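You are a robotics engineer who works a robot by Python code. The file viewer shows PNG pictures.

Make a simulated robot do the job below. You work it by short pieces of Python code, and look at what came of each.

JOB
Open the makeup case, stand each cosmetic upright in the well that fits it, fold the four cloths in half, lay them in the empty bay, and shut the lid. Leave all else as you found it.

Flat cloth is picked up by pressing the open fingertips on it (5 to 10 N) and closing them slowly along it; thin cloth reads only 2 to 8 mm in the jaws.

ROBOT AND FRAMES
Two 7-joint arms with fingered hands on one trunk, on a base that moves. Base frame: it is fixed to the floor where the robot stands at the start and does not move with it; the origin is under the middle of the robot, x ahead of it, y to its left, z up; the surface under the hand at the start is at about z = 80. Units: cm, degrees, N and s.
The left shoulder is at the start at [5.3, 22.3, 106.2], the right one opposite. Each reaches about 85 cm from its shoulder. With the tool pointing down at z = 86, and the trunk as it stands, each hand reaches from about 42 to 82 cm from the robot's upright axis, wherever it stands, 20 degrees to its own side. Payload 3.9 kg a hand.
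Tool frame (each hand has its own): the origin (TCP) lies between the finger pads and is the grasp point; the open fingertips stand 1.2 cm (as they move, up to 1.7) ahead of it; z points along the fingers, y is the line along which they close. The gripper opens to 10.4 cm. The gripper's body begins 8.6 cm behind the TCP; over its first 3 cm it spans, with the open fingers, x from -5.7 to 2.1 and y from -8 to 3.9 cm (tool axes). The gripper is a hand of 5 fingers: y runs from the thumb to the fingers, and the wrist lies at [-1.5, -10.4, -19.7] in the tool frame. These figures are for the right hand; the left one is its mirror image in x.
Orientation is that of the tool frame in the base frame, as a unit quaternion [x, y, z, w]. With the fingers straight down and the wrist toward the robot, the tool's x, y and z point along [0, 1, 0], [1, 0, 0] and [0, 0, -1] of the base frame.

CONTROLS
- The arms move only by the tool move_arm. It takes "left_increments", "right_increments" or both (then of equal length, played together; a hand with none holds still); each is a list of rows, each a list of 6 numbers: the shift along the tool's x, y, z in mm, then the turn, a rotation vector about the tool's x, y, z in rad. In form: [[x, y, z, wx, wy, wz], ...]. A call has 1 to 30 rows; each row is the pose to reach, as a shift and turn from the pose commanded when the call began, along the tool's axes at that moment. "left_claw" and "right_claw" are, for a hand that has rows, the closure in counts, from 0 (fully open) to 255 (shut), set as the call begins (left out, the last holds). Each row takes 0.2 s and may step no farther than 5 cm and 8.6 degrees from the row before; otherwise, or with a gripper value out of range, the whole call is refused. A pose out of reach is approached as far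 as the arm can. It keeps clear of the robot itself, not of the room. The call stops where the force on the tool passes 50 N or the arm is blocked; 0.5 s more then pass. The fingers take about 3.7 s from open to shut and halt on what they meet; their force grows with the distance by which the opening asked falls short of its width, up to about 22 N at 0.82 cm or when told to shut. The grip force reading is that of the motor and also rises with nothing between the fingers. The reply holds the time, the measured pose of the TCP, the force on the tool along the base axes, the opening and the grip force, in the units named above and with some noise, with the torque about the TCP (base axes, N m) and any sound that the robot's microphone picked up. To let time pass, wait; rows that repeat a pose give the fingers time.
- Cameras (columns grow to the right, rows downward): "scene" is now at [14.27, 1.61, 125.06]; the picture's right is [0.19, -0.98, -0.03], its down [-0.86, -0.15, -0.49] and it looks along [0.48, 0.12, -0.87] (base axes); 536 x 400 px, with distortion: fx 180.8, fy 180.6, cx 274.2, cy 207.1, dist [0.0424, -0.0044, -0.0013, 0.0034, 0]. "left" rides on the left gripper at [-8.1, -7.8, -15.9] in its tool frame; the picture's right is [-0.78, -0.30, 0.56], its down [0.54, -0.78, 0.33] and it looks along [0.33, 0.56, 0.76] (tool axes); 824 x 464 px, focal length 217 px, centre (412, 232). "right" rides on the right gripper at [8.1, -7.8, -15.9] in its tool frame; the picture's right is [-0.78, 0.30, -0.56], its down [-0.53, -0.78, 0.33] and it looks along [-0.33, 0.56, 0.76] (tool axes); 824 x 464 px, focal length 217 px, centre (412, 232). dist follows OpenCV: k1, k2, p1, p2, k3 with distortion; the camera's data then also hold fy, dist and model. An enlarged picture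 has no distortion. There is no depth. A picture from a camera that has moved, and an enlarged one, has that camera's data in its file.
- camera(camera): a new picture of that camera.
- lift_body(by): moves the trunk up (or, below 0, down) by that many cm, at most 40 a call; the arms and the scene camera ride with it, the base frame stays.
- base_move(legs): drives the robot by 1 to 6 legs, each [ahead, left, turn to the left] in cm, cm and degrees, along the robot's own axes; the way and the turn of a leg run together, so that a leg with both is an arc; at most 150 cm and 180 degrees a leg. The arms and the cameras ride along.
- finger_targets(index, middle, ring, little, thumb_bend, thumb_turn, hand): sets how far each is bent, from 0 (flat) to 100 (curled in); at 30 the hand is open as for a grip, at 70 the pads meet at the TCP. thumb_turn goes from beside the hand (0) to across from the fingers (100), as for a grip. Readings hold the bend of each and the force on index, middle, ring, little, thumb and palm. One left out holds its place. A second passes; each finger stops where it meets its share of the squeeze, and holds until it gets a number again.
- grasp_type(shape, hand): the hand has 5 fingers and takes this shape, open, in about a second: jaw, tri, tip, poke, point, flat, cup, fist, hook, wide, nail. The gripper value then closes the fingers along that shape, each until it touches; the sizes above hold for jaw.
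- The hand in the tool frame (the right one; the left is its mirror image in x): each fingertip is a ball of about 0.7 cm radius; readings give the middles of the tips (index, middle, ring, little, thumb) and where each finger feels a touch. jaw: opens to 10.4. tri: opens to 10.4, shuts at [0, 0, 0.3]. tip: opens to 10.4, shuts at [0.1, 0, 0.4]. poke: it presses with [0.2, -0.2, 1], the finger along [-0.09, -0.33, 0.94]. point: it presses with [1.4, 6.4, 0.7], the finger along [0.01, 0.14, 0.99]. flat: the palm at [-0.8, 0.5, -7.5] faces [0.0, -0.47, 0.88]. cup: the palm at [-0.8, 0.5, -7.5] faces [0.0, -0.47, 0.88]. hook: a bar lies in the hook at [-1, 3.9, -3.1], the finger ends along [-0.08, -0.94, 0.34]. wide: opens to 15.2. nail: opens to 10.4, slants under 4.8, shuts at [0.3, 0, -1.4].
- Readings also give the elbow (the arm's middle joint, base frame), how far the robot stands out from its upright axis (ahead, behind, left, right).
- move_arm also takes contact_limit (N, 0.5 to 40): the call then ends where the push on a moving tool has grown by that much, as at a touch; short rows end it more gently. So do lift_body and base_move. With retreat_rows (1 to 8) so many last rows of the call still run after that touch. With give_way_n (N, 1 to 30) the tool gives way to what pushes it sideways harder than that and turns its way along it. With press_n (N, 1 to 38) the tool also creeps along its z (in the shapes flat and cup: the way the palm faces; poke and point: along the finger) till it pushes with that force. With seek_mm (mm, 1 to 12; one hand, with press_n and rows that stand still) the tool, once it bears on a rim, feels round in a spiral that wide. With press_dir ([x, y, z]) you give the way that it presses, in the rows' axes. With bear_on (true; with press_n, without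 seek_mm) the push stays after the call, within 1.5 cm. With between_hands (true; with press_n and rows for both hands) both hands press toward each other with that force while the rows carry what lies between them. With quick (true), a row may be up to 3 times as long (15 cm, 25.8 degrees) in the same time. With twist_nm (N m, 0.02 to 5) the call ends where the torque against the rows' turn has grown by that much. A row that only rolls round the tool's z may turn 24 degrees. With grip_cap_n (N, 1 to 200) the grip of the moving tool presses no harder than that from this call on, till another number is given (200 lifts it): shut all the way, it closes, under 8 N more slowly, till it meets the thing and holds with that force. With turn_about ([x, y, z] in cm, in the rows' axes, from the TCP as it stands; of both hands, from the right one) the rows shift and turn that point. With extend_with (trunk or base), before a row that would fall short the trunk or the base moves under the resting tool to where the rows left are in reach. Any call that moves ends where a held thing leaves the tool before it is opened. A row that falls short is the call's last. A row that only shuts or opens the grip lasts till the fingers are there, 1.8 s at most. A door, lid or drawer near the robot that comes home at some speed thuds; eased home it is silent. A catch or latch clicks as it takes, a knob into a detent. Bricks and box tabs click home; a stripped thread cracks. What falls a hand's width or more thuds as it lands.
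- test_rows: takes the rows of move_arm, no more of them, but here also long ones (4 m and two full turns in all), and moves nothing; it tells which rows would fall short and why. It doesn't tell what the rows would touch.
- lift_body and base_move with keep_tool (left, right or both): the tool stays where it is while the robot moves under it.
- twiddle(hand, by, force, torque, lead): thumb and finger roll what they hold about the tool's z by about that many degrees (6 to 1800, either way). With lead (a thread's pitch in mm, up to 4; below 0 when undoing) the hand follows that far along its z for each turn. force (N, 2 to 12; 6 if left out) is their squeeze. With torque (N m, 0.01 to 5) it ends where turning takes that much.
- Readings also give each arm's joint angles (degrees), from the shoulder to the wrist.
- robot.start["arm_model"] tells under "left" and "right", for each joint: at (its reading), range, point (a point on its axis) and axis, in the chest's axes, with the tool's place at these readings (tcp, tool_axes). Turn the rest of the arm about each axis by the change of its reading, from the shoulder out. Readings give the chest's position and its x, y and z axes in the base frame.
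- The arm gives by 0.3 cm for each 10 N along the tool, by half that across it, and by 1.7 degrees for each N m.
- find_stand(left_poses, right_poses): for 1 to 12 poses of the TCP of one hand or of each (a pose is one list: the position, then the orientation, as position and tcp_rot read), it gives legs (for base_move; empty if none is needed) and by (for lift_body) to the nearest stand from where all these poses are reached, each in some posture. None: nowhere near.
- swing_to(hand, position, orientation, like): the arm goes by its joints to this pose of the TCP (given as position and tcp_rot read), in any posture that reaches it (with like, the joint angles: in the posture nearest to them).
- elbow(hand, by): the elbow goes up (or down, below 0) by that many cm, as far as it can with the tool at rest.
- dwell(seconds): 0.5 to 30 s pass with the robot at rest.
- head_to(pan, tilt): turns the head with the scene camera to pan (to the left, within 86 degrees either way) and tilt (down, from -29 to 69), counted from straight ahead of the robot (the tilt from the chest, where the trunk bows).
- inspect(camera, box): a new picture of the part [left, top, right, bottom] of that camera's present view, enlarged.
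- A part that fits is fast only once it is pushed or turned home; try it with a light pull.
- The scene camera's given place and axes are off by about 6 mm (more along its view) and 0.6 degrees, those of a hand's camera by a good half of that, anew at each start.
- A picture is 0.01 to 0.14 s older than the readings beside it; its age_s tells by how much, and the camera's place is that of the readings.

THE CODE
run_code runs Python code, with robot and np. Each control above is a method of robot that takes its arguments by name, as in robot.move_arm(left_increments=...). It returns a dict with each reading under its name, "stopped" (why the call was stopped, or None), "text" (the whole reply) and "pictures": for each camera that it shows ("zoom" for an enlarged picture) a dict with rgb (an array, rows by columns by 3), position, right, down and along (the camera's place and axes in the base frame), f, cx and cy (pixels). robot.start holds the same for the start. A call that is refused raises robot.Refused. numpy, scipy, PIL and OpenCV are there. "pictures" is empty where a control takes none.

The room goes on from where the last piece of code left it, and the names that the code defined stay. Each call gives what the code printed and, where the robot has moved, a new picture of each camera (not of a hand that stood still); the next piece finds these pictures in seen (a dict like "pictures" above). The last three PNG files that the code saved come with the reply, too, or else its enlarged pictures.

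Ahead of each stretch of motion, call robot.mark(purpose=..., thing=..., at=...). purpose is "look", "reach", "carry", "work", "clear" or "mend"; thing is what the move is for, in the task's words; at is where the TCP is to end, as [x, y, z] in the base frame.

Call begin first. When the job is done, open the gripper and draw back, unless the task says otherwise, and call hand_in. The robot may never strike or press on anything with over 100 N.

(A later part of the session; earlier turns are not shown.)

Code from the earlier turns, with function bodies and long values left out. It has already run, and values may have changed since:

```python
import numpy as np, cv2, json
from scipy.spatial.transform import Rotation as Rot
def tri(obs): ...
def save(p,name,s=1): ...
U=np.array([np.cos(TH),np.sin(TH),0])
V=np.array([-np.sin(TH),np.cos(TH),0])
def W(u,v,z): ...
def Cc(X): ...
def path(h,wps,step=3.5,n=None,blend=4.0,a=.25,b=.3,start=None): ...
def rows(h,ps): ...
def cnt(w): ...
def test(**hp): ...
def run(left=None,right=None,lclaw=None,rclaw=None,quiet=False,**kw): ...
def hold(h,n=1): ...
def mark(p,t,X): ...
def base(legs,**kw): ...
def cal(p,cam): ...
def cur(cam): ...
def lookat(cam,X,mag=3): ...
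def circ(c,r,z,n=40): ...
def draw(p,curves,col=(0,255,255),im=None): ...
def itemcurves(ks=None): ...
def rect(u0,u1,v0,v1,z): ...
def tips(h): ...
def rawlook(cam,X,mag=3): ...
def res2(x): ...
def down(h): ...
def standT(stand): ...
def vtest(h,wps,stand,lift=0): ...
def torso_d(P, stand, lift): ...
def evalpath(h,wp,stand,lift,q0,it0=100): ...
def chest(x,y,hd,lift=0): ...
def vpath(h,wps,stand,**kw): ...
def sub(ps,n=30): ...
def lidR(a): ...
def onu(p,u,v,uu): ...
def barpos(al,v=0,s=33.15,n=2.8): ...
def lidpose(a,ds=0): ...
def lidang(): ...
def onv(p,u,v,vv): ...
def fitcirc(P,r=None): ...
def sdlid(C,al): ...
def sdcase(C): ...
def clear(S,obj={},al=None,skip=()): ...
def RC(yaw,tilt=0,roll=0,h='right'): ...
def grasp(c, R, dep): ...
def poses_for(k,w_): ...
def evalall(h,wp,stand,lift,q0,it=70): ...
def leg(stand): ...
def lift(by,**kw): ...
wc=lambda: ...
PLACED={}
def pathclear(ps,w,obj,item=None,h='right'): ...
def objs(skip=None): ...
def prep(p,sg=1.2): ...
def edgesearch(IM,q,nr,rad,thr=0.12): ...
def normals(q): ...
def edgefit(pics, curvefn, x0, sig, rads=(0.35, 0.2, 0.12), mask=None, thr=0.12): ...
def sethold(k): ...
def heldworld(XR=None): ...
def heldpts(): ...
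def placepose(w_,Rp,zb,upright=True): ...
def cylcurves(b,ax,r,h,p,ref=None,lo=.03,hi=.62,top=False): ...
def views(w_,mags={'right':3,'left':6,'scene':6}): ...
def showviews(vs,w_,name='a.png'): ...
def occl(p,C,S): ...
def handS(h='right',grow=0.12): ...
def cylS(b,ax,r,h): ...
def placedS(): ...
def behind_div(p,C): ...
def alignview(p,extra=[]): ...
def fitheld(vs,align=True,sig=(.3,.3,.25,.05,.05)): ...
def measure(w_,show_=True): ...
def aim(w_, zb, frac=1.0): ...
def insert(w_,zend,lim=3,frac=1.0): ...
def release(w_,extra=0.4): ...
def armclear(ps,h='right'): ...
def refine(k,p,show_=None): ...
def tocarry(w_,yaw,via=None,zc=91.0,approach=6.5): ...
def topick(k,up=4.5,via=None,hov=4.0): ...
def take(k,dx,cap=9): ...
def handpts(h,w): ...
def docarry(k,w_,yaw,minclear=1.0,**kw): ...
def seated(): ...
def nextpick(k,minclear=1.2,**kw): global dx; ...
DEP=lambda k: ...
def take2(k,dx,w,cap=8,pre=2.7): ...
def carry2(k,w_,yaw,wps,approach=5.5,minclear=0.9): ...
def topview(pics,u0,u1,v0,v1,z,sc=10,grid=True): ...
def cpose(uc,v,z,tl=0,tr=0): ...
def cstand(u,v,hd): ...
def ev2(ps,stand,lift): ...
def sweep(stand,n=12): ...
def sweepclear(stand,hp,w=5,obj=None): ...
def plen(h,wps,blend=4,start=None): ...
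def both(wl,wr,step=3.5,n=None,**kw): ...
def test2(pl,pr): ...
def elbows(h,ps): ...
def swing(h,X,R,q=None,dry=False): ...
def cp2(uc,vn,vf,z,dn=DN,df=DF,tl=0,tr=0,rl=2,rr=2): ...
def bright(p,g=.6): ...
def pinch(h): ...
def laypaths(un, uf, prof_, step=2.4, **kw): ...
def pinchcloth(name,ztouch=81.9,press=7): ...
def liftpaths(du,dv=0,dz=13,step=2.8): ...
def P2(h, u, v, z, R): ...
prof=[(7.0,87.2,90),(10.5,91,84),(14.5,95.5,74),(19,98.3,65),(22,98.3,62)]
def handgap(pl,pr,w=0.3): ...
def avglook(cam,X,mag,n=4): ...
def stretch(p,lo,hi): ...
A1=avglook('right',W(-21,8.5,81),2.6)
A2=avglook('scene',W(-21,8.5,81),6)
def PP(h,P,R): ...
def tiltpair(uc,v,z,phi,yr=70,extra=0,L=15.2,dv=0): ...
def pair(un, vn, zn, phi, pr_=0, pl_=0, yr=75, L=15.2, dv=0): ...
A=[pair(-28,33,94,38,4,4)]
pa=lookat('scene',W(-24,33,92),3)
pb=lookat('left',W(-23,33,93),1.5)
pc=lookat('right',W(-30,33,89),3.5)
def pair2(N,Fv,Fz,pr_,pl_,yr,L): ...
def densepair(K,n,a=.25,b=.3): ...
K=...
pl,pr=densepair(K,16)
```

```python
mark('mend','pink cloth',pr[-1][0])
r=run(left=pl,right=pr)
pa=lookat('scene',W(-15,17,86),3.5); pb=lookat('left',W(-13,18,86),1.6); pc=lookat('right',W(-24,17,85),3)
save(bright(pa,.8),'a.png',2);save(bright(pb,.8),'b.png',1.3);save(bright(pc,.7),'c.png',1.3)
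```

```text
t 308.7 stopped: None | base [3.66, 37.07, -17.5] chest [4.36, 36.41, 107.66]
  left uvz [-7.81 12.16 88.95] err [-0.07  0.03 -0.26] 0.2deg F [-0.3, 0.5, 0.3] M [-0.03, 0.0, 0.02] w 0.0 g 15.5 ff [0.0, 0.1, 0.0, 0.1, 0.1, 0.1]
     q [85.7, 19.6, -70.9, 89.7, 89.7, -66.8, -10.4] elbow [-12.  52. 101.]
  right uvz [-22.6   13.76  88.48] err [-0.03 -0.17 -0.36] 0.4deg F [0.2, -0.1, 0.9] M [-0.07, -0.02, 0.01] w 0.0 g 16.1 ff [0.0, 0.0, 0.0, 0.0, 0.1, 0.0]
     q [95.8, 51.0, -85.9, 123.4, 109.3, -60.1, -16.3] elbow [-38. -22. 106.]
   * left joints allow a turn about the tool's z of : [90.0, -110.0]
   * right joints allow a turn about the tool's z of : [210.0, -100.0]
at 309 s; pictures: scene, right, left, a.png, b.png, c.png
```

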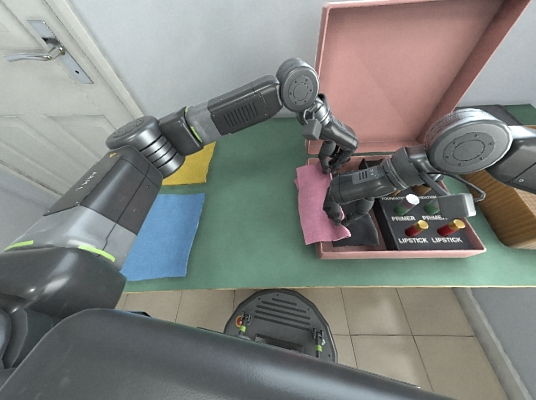

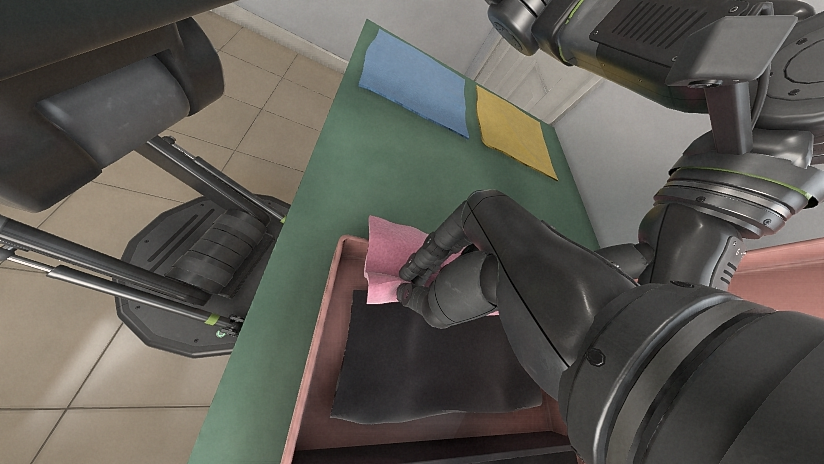

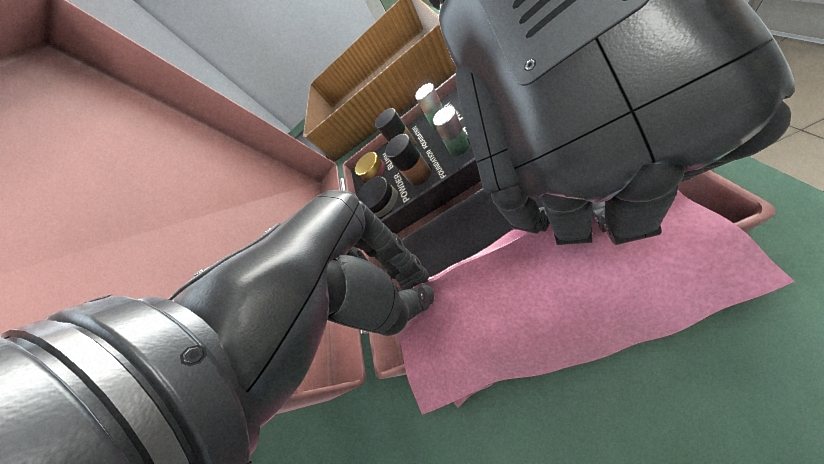

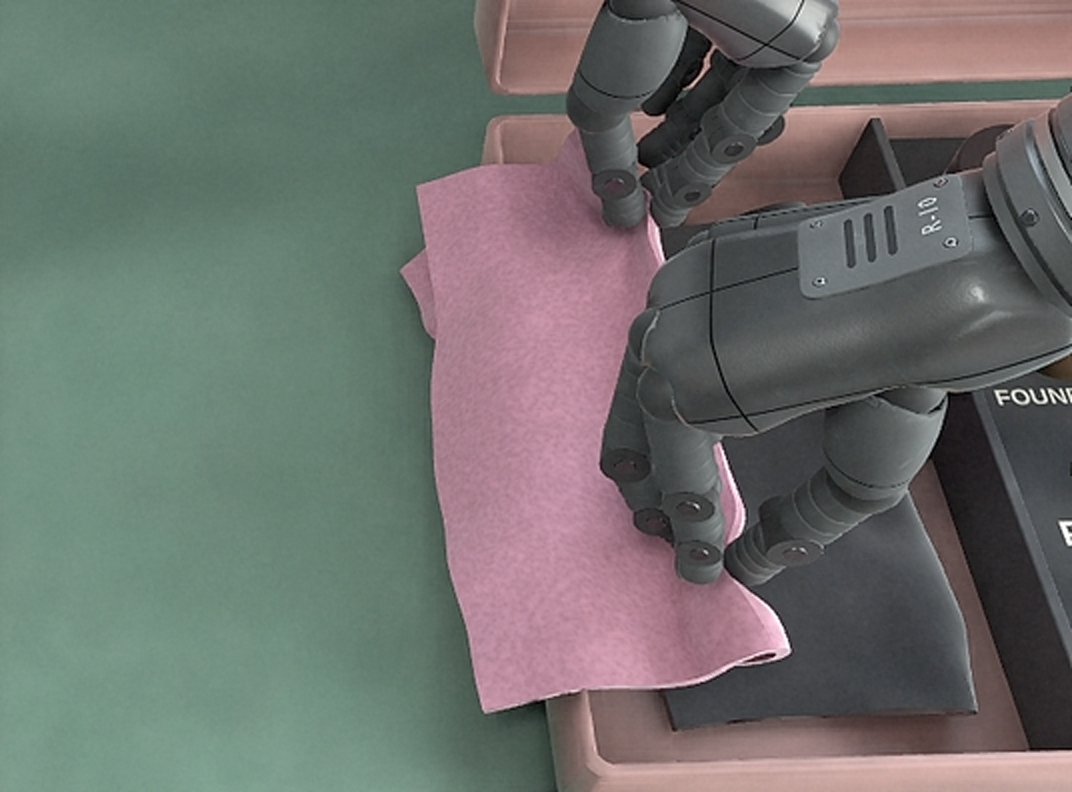

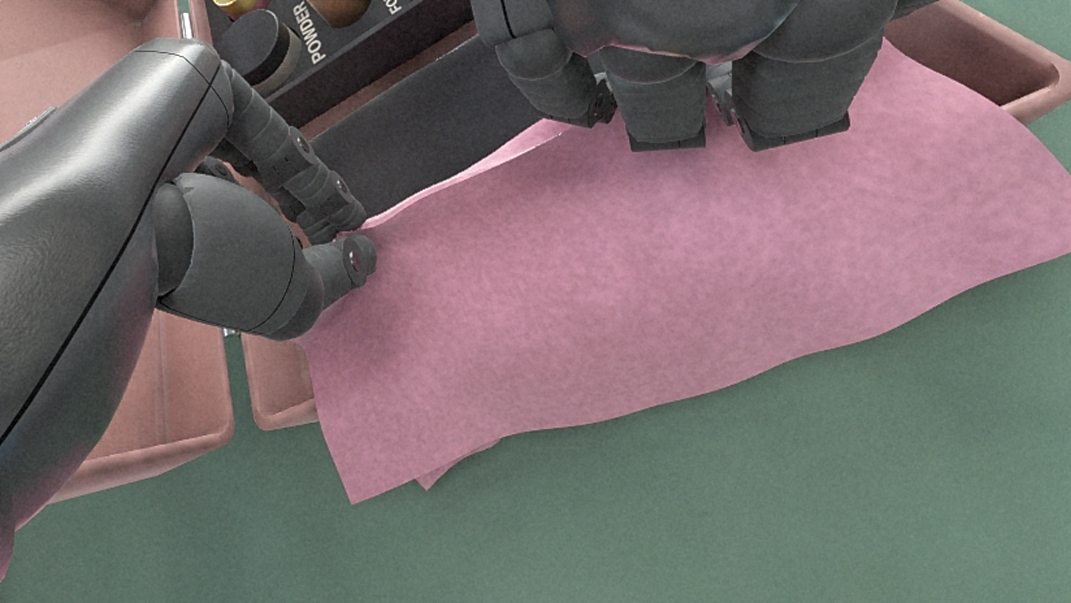

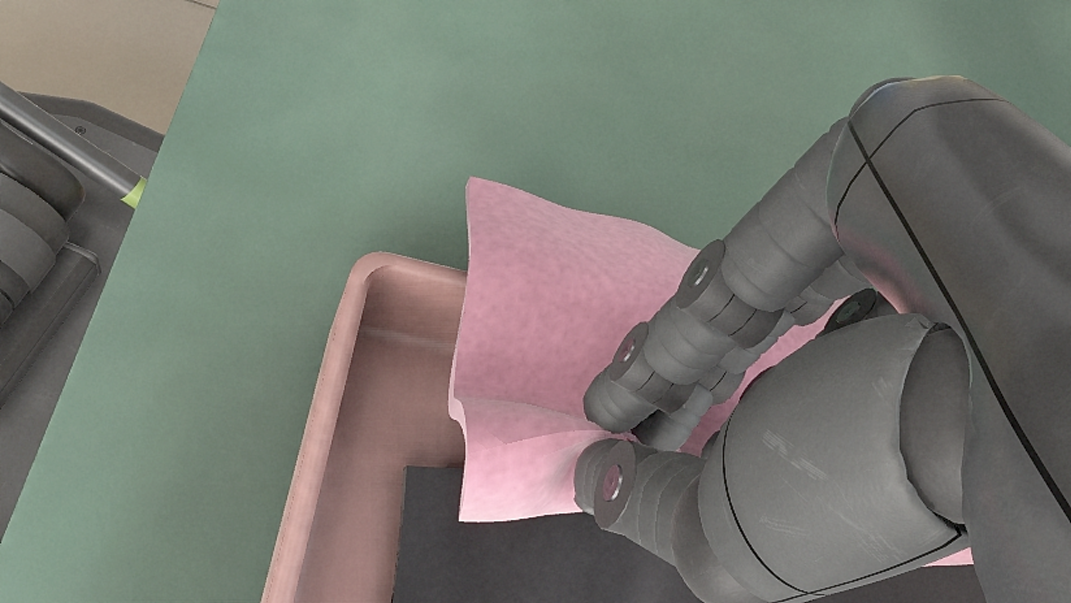

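```python
for nm,(s,l_) in dict(topfar=((417,186),(352,503)),lowfar=((400,271),(428,490))).items():
    X,e=tri([(pa,s[0]/2,s[1]/2),(pb,l_[0]/1.3,l_[1]/1.3)]);print(nm,Cc(X),e)
for nm,(s,l_) in dict(topnear=((484,712),(471,178)),foldend=((790,653),(459,520))).items():
    X,e=tri([(pa,s[0]/2,s[1]/2),(pc,l_[0]/1.3,l_[1]/1.3)]);print(nm,Cc(X),e)
a=avglook('scene',W(-26,16,86),6,2); b=avglook('left',W(-5,20,84),5,2); c=avglook('scene',W(-5,19,84),6,2)
for p_,n_,s_ in ((a,'a',2.2),(b,'b',1.4),(c,'c',2)): save(stretch(p_,20,220),n_+'.png',s_)
```

```text
topfar [-3.1  21.15 84.92] [0.2, 0.2]
lowfar [-4.66 21.76 81.02] [0.22, 0.22]
topnear [-26.58  20.57  84.43] [0.16, 0.16]
foldend [-25.84  10.82  87.11] [0.07, 0.07]
at 309 s; pictures: a.png, b.png, c.png
```

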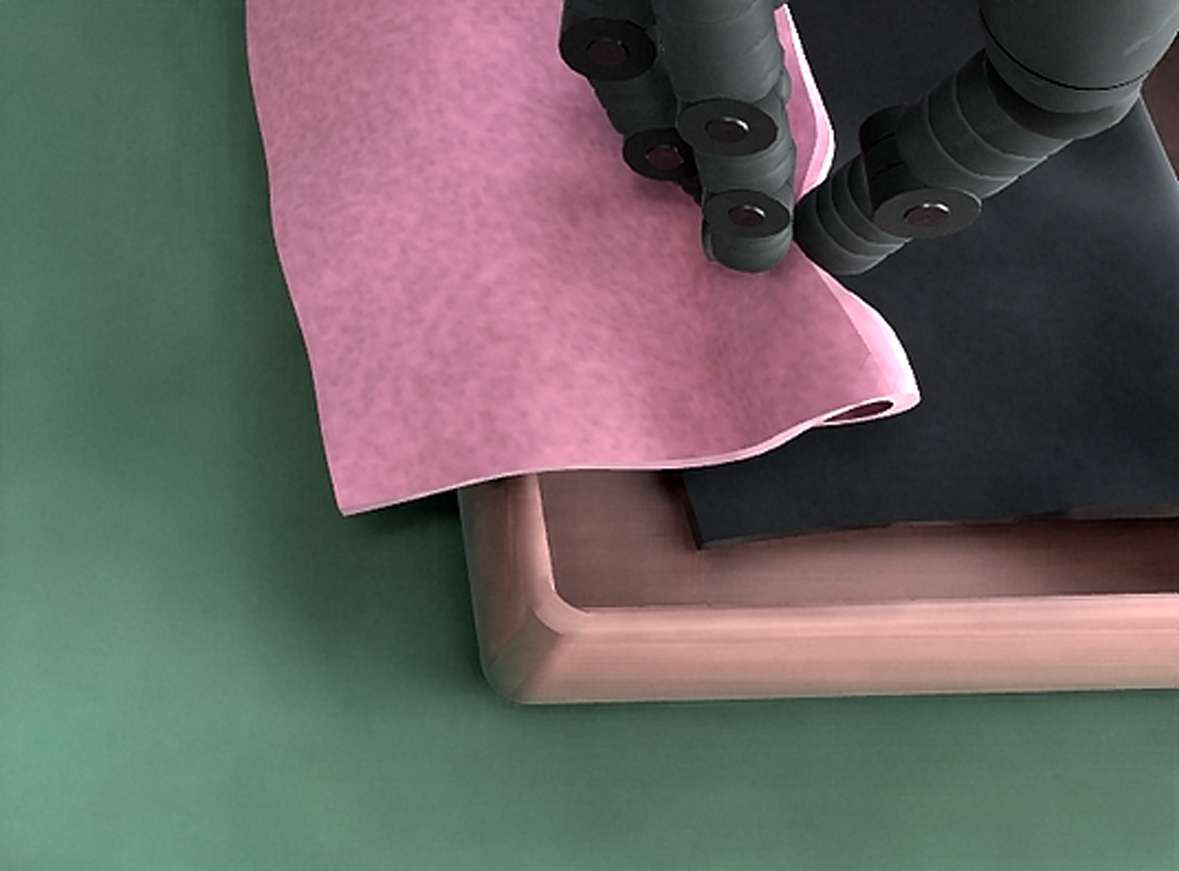

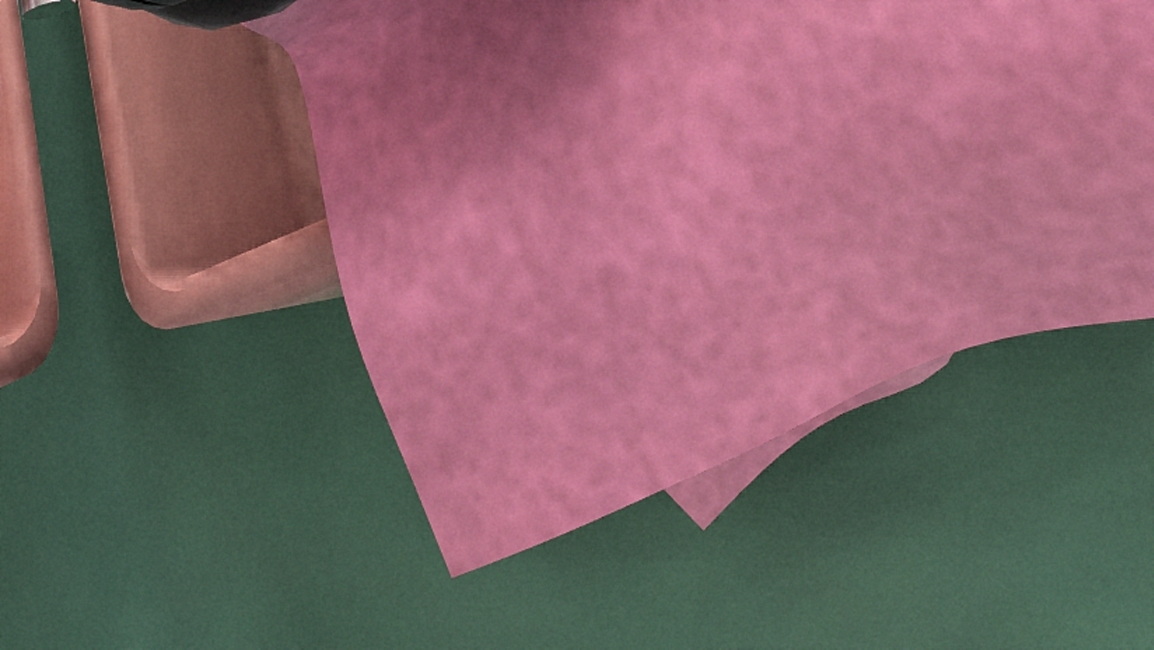

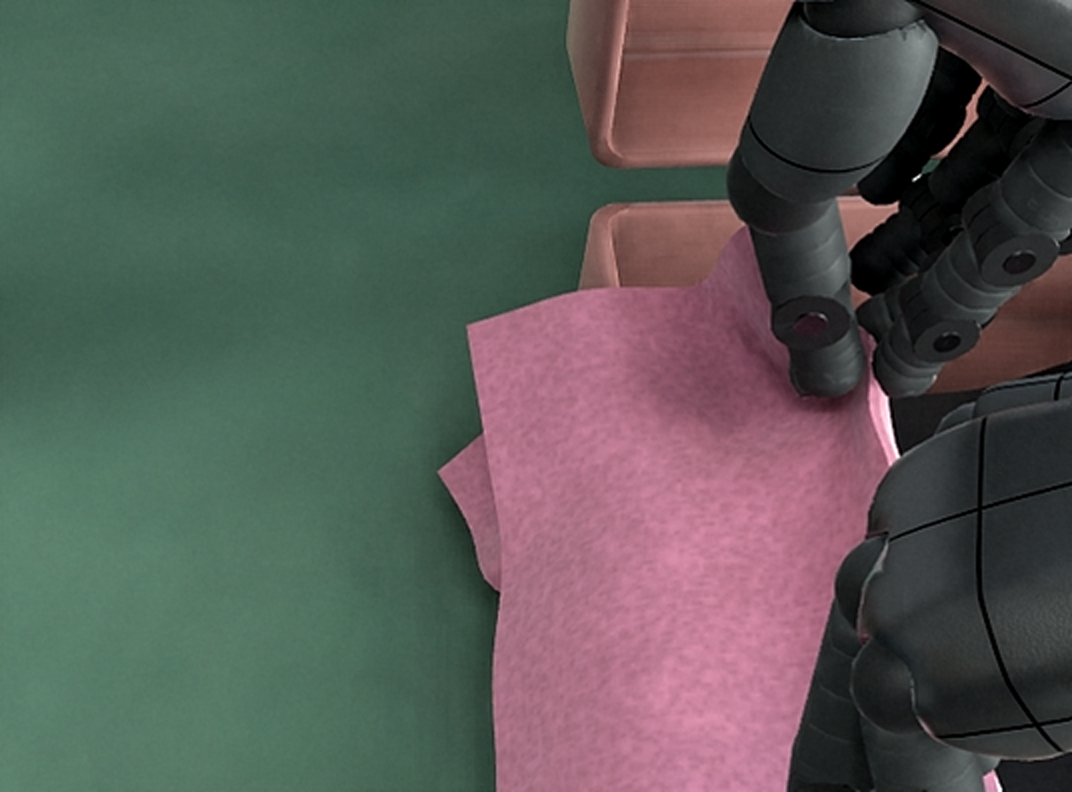

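```python
K=[(-22.7,13,88.2,13,88.6,-10,-5,75,15.15),
   (-22.7,9.5,87.0,9.5,87.2,-8,-3,76,15.15),
   (-22.7,6.8,85.4,6.7,85.5,-6,-1,78,15.15),
   (-22.7,5.0,83.8,4.6,84.0,-4,0,80,15.15)]
pl,pr=densepair(K,8,a=.2,b=.3)
print(test2(pl,pr)[:400]);print(handgap(pl,pr).min())
print(pathclear(pl,0.3,PLACED,h='left'),pathclear(pr,0.3,PLACED,h='right'))
mark('carry','pink cloth',pr[-1][0])
r=run(left=pl,right=pr)
pa=lookat('scene',W(-14,10,82),4.5); pb=lookat('left',W(-12,12,82),1.7); pc=lookat('right',W(-24,9,82),3.5)
save(bright(pa,.8),'a.png',2);save(bright(pb,.8),'b.png',1.3);save(bright(pc,.7),'c.png',1.3)
```

```text
every row is in reach
6.1
((0.5, 'case'), 7, 8) ((2.6, 'table'), 7, 8)
t 310.7 stopped: None | base [3.66, 37.07, -17.5] chest [4.32, 36.36, 107.63]
  left uvz [-7.86  3.71 84.39] err [-0.09 -0.02 -0.2 ] 0.3deg F [-0.8, 0.5, 0.4] M [0.01, -0.01, 0.03] w 0.0 g 15.9 ff [0.0, 0.0, 0.0, 0.1, 0.0, 0.0]
     q [84.7, 6.3, -76.6, 77.7, 81.6, -60.0, -11.8] elbow [-13.  44. 100.]
  right uvz [-22.66   5.87  84.11] err [ 0.02 -0.07 -0.35] 0.5deg F [0.6, 1.0, 2.7] M [-0.09, -0.03, 0.03] w 0.0 g 16.1 ff [0.0, 0.0, 0.0, 0.0, 0.0, 0.0]
     q [89.1, 64.3, -86.7, 122.0, 111.4, -59.1, -40.2] elbow [-45. -25. 105.]
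   * left joints allow a turn about the tool's z of : [60.0, -100.0]
   * right joints allow a turn about the tool's z of : [60.0, -100.0]
at 311 s; pictures: scene, right, left, a.png, b.png, c.png
```

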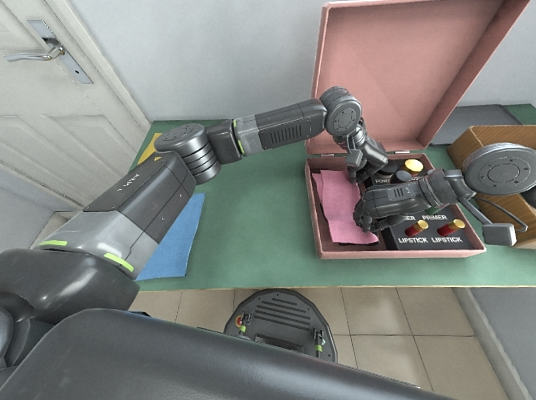

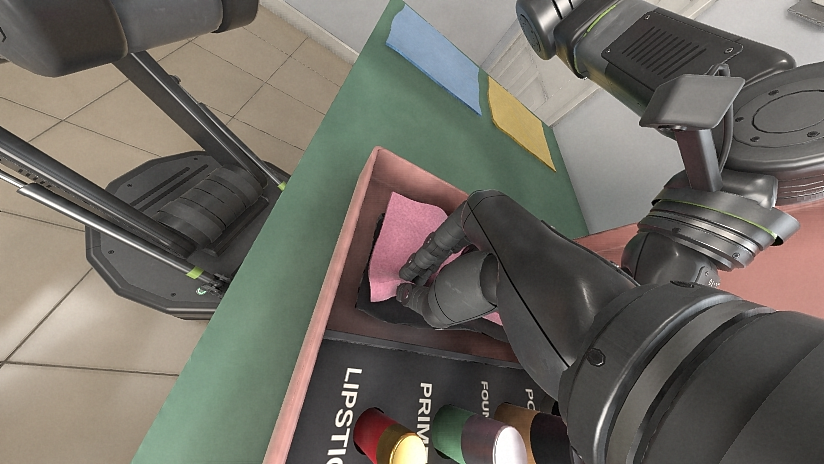

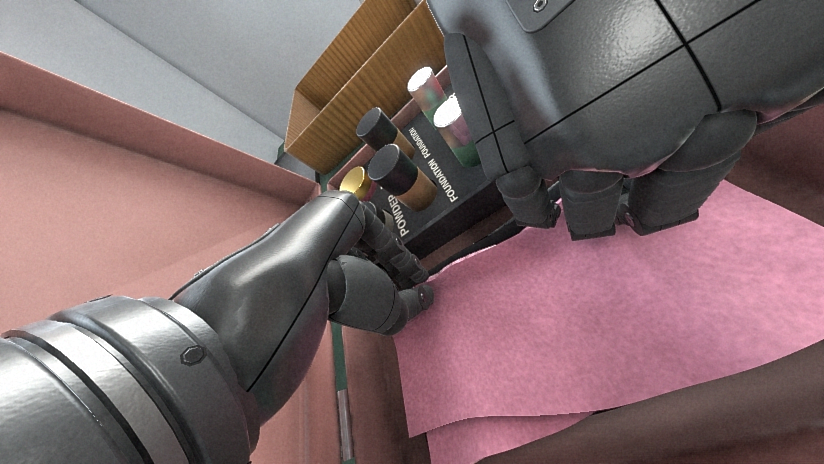

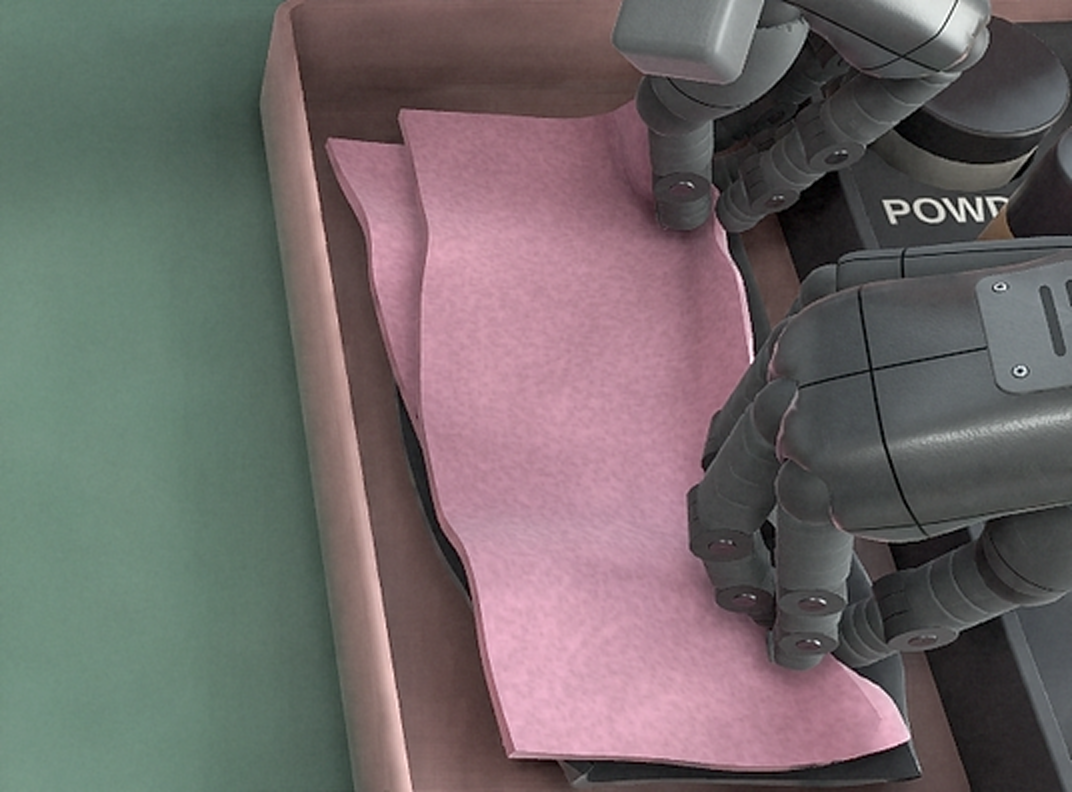

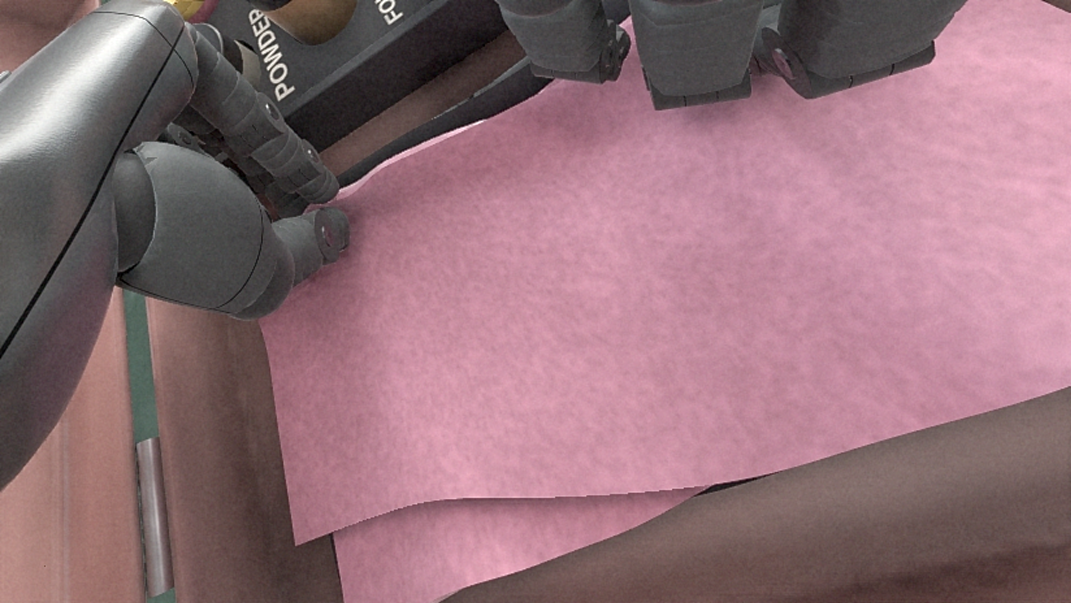

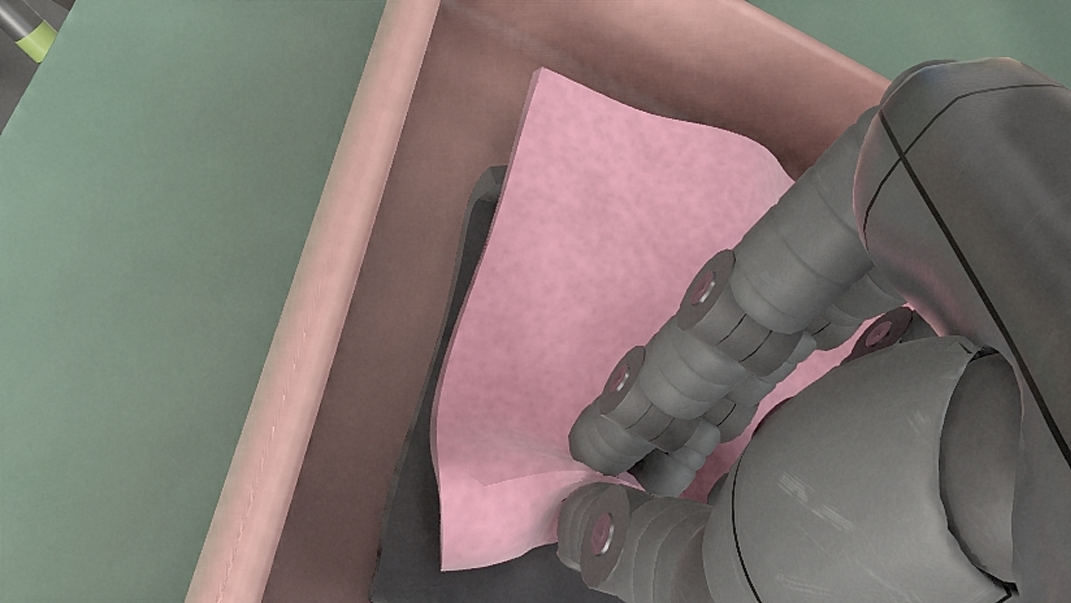

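```python
a=avglook('scene',W(-25,10,81.5),6,4); c=avglook('right',W(-26,10.5,81.5),6,4); b=avglook('left',W(-20,14,81.5),4,2)
for p_,n_,s_ in ((a,'a',2.2),(c,'b',1.6),(b,'c',1.4)): save(bright(stretch(p_,10,200),.6),n_+'.png',s_)
pa,pc,pb=a,c,b
```

```text
at 311 s; pictures: a.png, b.png, c.png
```

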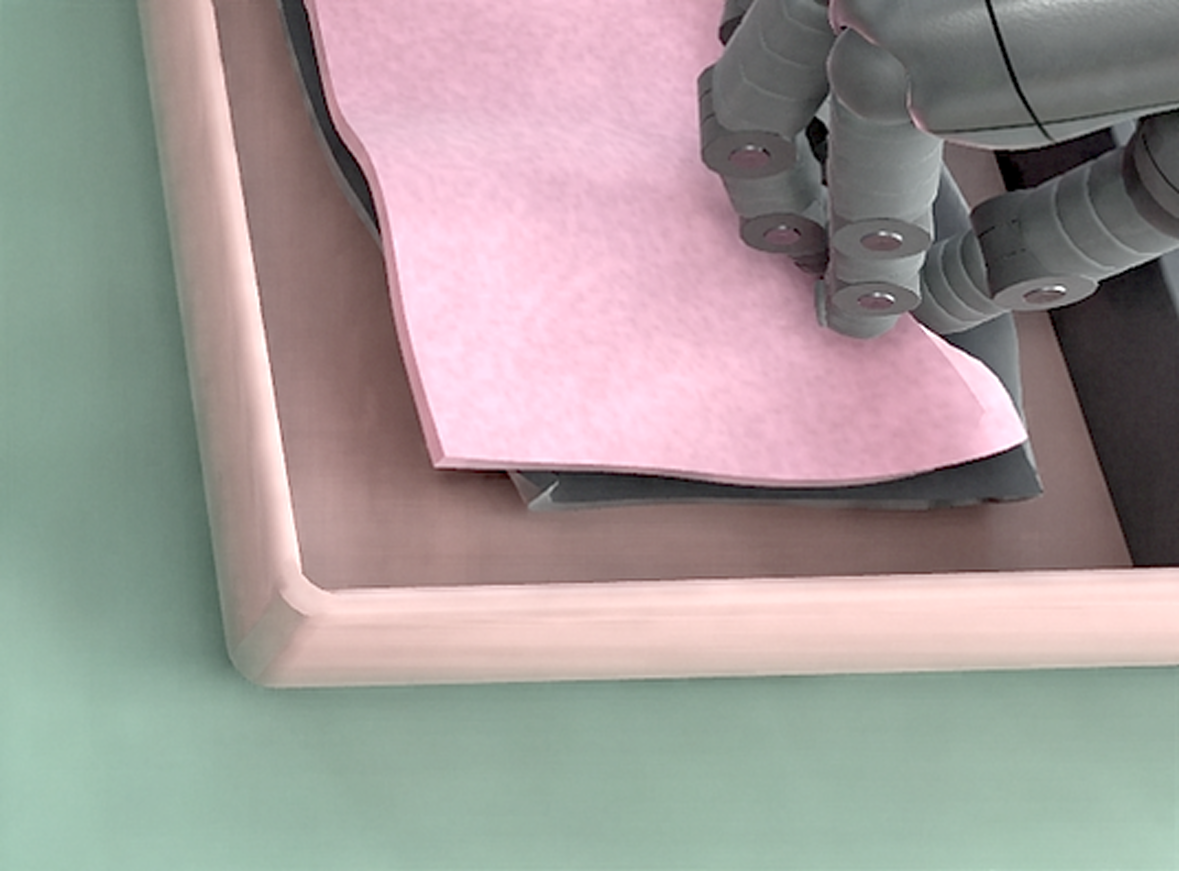

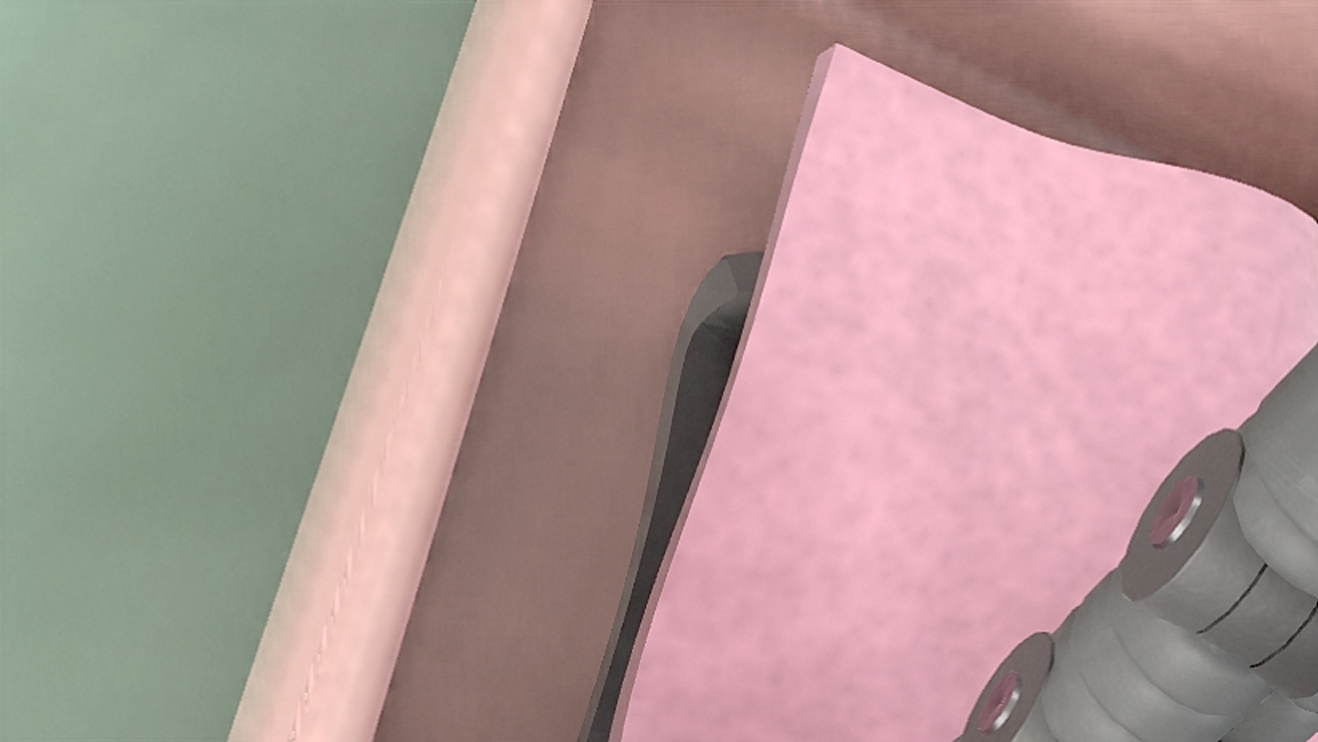

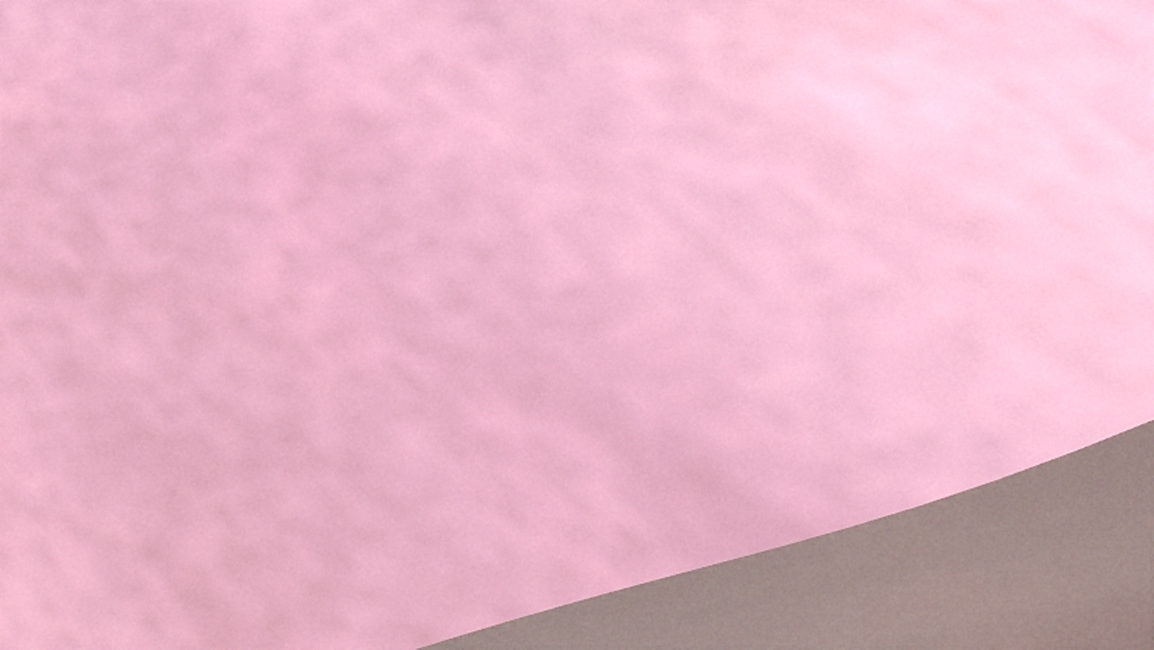

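```python
import cv2
from scipy import ndimage as ndi
def samp(p,P):
    d=P-np.array(p['position']);zz=d@np.array(p['along']);x=p['cx']+p['f']*(d@np.array(p['right']))/zz;y=p['cy']+p['f']*(d@np.array(p['down']))/zz
    g=np.log(p['rgb'].astype(np.float32).mean(2)+5)
    return cv2.remap(g,x.astype(np.float32),y.astype(np.float32),cv2.INTER_LINEAR,borderValue=np.nan)
def sweep(pairs,u0,u1,v0,v1,zs,sc=20,win=.6,hp=.35):
    uu,vv=np.meshgrid(np.arange(u1,u0,-1/sc),np.arange(v1,v0,-1/sc),indexing='ij')
    P0=W(0,0,0)+uu[...,None]*U+vv[...,None]*V
    S=[]
    for z in zs:
        P=P0+[0,0,z];o=[]
        for p,q in pairs:
            a_,b_=[np.nan_to_num(samp(x,P),nan=4.) for x in (p,q)]
            a_,b_=[np.clip(ndi.gaussian_filter(x,1)-ndi.gaussian_filter(x,hp*sc),-.03,.03) for x in (a_,b_)]
            G=lambda x:ndi.gaussian_filter(x,win*sc)
            o.append(G(a_*b_)/np.sqrt(G(a_*a_)*G(b_*b_)+1e-12))
        S.append(np.max(o,0))
    S=np.array(S);return uu,vv,np.array(zs)[S.argmax(0)],S.max(0)
s1=avglook('scene',W(-21,10,82),6,4);s2=avglook('scene',W(-9,10,82),6,4)
l1=avglook('left',W(-20,10,82),3.5,3);l2=avglook('left',W(-9,11,82),2.5,3);r1=avglook('right',W(-23,10,82),4,3)
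uu,vv,Z,Q=sweep([(s1,l1),(s1,r1),(s2,l2),(s1,l2)],-27,-1,4,16,np.arange(80.6,85.5,.1))
np.set_printoptions(linewidth=200)
print('v:',vv[0,10::20].round(1))
for i in range(10,uu.shape[0],20): print('%6.1f'%uu[i,0],' '.join(('%5.1f'%(Z[i,j]-80.55) if Q[i,j]>.5 else '    .') for j in range(10,uu.shape[1],20)))
```

```text
v: [15.5 14.5 13.5 12.5 11.5 10.5  9.5  8.5  7.5  6.5  5.5  4.5]
  -1.5     .     .     .   1.3   1.1   1.1   1.2   1.2   0.4     .     .     .
  -2.5     .     .     .   1.9   1.5   1.5   1.5   1.3   1.2     .     .     .
  -3.5     .     .   2.8   2.6   2.4   2.4     .   2.2     .     .     .     .
  -4.5     .     .   2.9   3.0     .     .     .     .     .     .     .     .
  -5.5     .     .   3.1     .     .     .     .     .     .     .     .     .
  -6.5     .     .   3.1     .     .     .     .     .     .     .     .     .
  -7.5     .     .   3.2   3.2     .     .     .     .     .     .     .     .
  -8.5   2.4   3.1   3.4   3.4     .     .     .     .     .   2.4     .     .
  -9.5   2.6   3.1   3.5     .     .     .     .     .     .     .     .     .
 -10.5   2.9   3.1   3.5     .     .   4.9   4.9   2.3   4.7   4.8   4.7     .
 -11.5   0.2   0.1   3.4     .     .   4.9   4.9     .   4.9   4.9     .     .
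 -12.5   1.3     .   3.4     .     .     .     .     .     .   4.9     .     .
 -13.5   1.4   3.6     .     .     .     .     .     .     .     .     .     .
 -14.5     .   3.6   3.1     .     .     .     .     .     .     .     .     .
 -15.5     .     .     .     .     .     .     .     .     .     .     .     .
 -16.5     .     .     .     .     .     .     .     .     .     .     .     .
 -17.5     .     .     .     .     .     .     .     .     .     .     .     .
 -18.5   3.6     .     .     .     .     .     .   4.1   4.0     .     .     .
 -19.5   4.9   4.9     .   0.0     .     .     .   4.8     .     .     .     .
 -20.5   4.1   3.3   3.3   0.0   0.8   1.7   2.1   3.5     .     .     .     .
 -21.5   3.8   3.1   3.1     .     .   2.0   2.1     .     .     .     .     .
 -22.5   3.0   3.0   2.9     .     .   2.2   2.2     .     .     .     .     .
 -23.5   2.9   2.8   2.8     .     .     .     .   4.8     .     .     .   3.0
 -24.5   2.8   2.8   2.8   0.6   0.0   0.0   0.5   0.4   0.0     .     .   3.0
 -25.5     .     .   2.8   0.1   0.1   0.5   0.5   0.3   0.0     .     .   3.6
 -26.5   1.7     .   0.0   0.1   0.5   0.9   0.0   0.0   0.0     .   4.1   4.0
at 311 s; pictures: 729_zoom.png, 731_zoom.png, 733_zoom.png
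```

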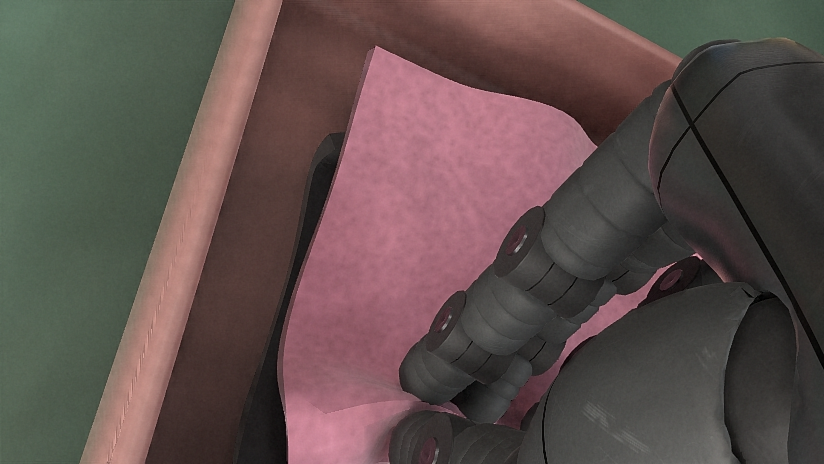

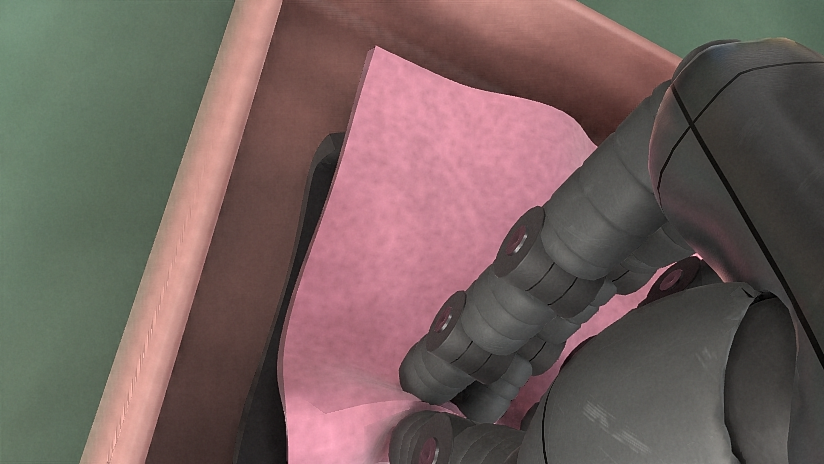

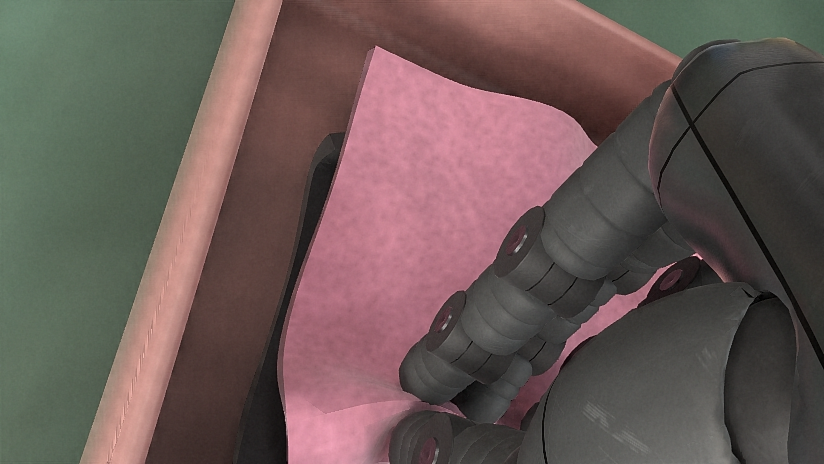

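```python
import os,glob
fs=sorted(glob.glob('*.png'),key=os.path.getmtime)
print(os.getcwd(),len(fs));print(fs[-230:])
```

```text
/workdir/runs/start0 9
['m_s.png', 'm_l.png', 'm_r.png', 'c_scene.png', 'c_left.png', 'c_right.png', 'a.png', 'b.png', 'c.png']
at 311 s; pictures: none, as the robot has not moved
```

```python
def scan(n,o,d=0):
    if isinstance(o,dict) and 'rgb' in o and 'position' in o: print(n,o['rgb'].shape,Cc(np.array(o['position'])),round(o['f']))
    elif isinstance(o,dict) and d<2 and len(o)<60:
        for k,v in o.items(): scan(n+'[%s]'%k,v,d+1)
    elif isinstance(o,(list,tuple)) and d<2 and len(o)<30:
        for k,v in enumerate(o): scan(n+'[%d]'%k,v,d+1)
for n_,o_ in list(globals().items()):
    if not n_.startswith('_'): scan(n_,o_)
for nm,(s,r_) in dict(corner=((428,698),(498,176)),foldend=((998,664),(420,738)),dark=((630,681),(483,330))).items():
    X,e=tri([(A2,s[0]/2.2,s[1]/2.2),(A1,r_[0]/1.6,r_[1]/1.6)]);print(nm,Cc(X),e)
```

```text
seen[scene] (400, 536, 3) [-40.43  27.17 126.06] 181
seen[right] (464, 824, 3) [-31.1   -1.03 100.32] 217
seen[left] (464, 824, 3) [-15.77  12.28  99.88] 217
z2 (464, 824, 3) [-30.07   3.6  107.69] 1308
z3 (396, 536, 3) [-40.65  27.37 126.11] 1074
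S0[scene] (400, 536, 3) [-40.02  -5.35 125.06] 181
S0[right] (464, 824, 3) [-19.25  -6.21 123.59] 217
S0[left] (464, 824, 3) [-12.34  22.04 124.01] 217
Zcase (396, 536, 3) [-40.02  -5.35 125.06] 346
Ztray (396, 536, 3) [-40.02  -5.35 125.06] 814
Zcl (396, 536, 3) [-40.02  -5.35 125.06] 364
ZL (464, 824, 3) [-12.34  22.04 124.01] 439
ZR (464, 824, 3) [-19.25  -6.21 123.59] 504
ZH (396, 536, 3) [-40.02  -5.35 125.06] 1079
Traceback (most recent call last):
  File "code124", line 8, in <module>
    if not n_.startswith('_'): scan(n_,o_)
                               ~~~~^^^^^^^
  File "code124", line 4, in scan
    for k,v in o.items(): scan(n+'[%s]'%k,v,d+1)
                                 ~~~~~~^~
TypeError: not all arguments converted during string formatting
at 311 s; pictures: none, as the robot has not moved
```

```python
def scan(n,o,d=0):
    if isinstance(o,dict) and 'rgb' in o and 'position' in o:
        c_=Cc(np.array(o['position']))
        if c_[1]>0 and c_[2]<120 or c_[1]>20: print(n,o['rgb'].shape,c_,round(o['f']))
    elif isinstance(o,dict) and d<2 and len(o)<60:
        for k,v in o.items(): scan(n+'['+str(k)+']',v,d+1)
    elif isinstance(o,(list,tuple)) and d<2 and len(o)<30:
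        for k,v in enumerate(o): scan(n+'['+str(k)+']',v,d+1)
for n_,o_ in list(globals().items()):
    if not n_.startswith('_'): scan(n_,o_)
for nm,(s,r_) in dict(corner=((428,698),(498,176)),foldend=((998,664),(420,738)),dark=((630,681),(483,330))).items():
    X,e=tri([(A2,s[0]/2.2,s[1]/2.2),(A1,r_[0]/1.6,r_[1]/1.6)]);print(nm,Cc(X),e)
```

```text
seen[scene] (400, 536, 3) [-40.43  27.17 126.06] 181
seen[left] (464, 824, 3) [-15.77  12.28  99.88] 217
z2 (464, 824, 3) [-30.07   3.6  107.69] 1308
z3 (396, 536, 3) [-40.65  27.37 126.11] 1074
S0[left] (464, 824, 3) [-12.34  22.04 124.01] 217
ZL (464, 824, 3) [-12.34  22.04 124.01] 439
ZI[('left', 'lipA')] (464, 824, 3) [-12.34  22.04 124.01] 1293
ZI[('left', 'grnA')] (464, 824, 3) [-12.34  22.04 124.01] 1308
ZI[('left', 'fndA')] (464, 824, 3) [-12.34  22.04 124.01] 1308
ZI[('left', 'jarW')] (464, 824, 3) [-12.34  22.04 124.01] 1293
ZI[('left', 'fndB')] (464, 824, 3) [-12.34  22.04 124.01] 1308
ZI[('left', 'lipB')] (464, 824, 3) [-12.34  22.04 124.01] 1308
ZI[('left', 'grnB')] (464, 824, 3) [-12.34  22.04 124.01] 1308
ZI[('left', 'jarP')] (464, 824, 3) [-12.34  22.04 124.01] 1308
b (464, 824, 3) [-15.54  11.77  99.45] 870
B[0] (464, 824, 3) [-12.34  22.04 124.01] 870
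st[pictures][left] (464, 824, 3) [-12.34  22.04 124.01] 217
G[2] (464, 824, 3) [-12.34  22.04 124.01] 1085
G[3] (464, 824, 3) [-12.34  22.04 124.01] 1085
G2[0] (464, 824, 3) [-12.34  22.04 124.01] 1293
G2[1] (464, 824, 3) [-12.34  22.04 124.01] 1308
a (396, 536, 3) [-40.65  27.3  126.02] 1089
LAST[pictures][left] (464, 824, 3) [-12.34  22.04 124.01] 217
s2 (396, 536, 3) [-40.65  27.3  126.02] 1071
LW1 (464, 824, 3) [-20.17  28.37 126.52] 758
WL0 (464, 824, 3) [-27.92  24.7  113.64] 826
WP[L1] (464, 824, 3) [-19.86  27.91 126.08] 758
WP[L0] (464, 824, 3) [-27.46  24.4  113.2 ] 826
vs[left] (464, 824, 3) [-27.41  24.57 112.98] 1298
vs2[right] (464, 824, 3) [ -2.22   6.05 104.03] 654
vs2[left] (464, 824, 3) [-27.43  24.61 113.  ] 1293
sv (396, 536, 3) [-40.71  27.33 126.09] 629
PR (464, 824, 3) [-33.09  24.89 109.79] 217
PLf (464, 824, 3) [-18.13  39.71 109.29] 217
z1 (464, 824, 3) [-15.    18.2  107.35] 1308
z4 (464, 824, 3) [-15.    18.2  107.35] 1298
y1 (396, 536, 3) [-40.71  27.33 126.09] 1088
y3 (464, 824, 3) [-15.59  12.04  98.88] 758
pa (396, 536, 3) [-40.65  27.3  126.02] 1089
pb (464, 824, 3) [-15.54  11.77  99.45] 870
A1 (464, 824, 3) [-32.82   9.71 105.4 ] 565
A2 (396, 536, 3) [-40.65  27.37 126.08] 1071
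p_ (464, 824, 3) [-15.54  11.77  99.45] 870
s1 (396, 536, 3) [-40.65  27.3  126.02] 1071
l1 (464, 824, 3) [-15.54  11.77  99.45] 762
l2 (464, 824, 3) [-15.54  11.77  99.45] 543
o_[('left', 'lipA')] (464, 824, 3) [-12.34  22.04 124.01] 1293
o_[('left', 'grnA')] (464, 824, 3) [-12.34  22.04 124.01] 1308
o_[('left', 'fndA')] (464, 824, 3) [-12.34  22.04 124.01] 1308
o_[('left', 'jarW')] (464, 824, 3) [-12.34  22.04 124.01] 1293
o_[('left', 'fndB')] (464, 824, 3) [-12.34  22.04 124.01] 1308
o_[('left', 'lipB')] (464, 824, 3) [-12.34  22.04 124.01] 1308
o_[('left', 'grnB')] (464, 824, 3) [-12.34  22.04 124.01] 1308
o_[('left', 'jarP')] (464, 824, 3) [-12.34  22.04 124.01] 1308
corner [-26.18  13.02  80.82] [0.11, 0.11]
foldend [-26.23   2.61  82.28] [0.14, 0.14]
dark [-26.3    9.53  82.09] [0.15, 0.15]
at 311 s; pictures: none, as the robot has not moved
```

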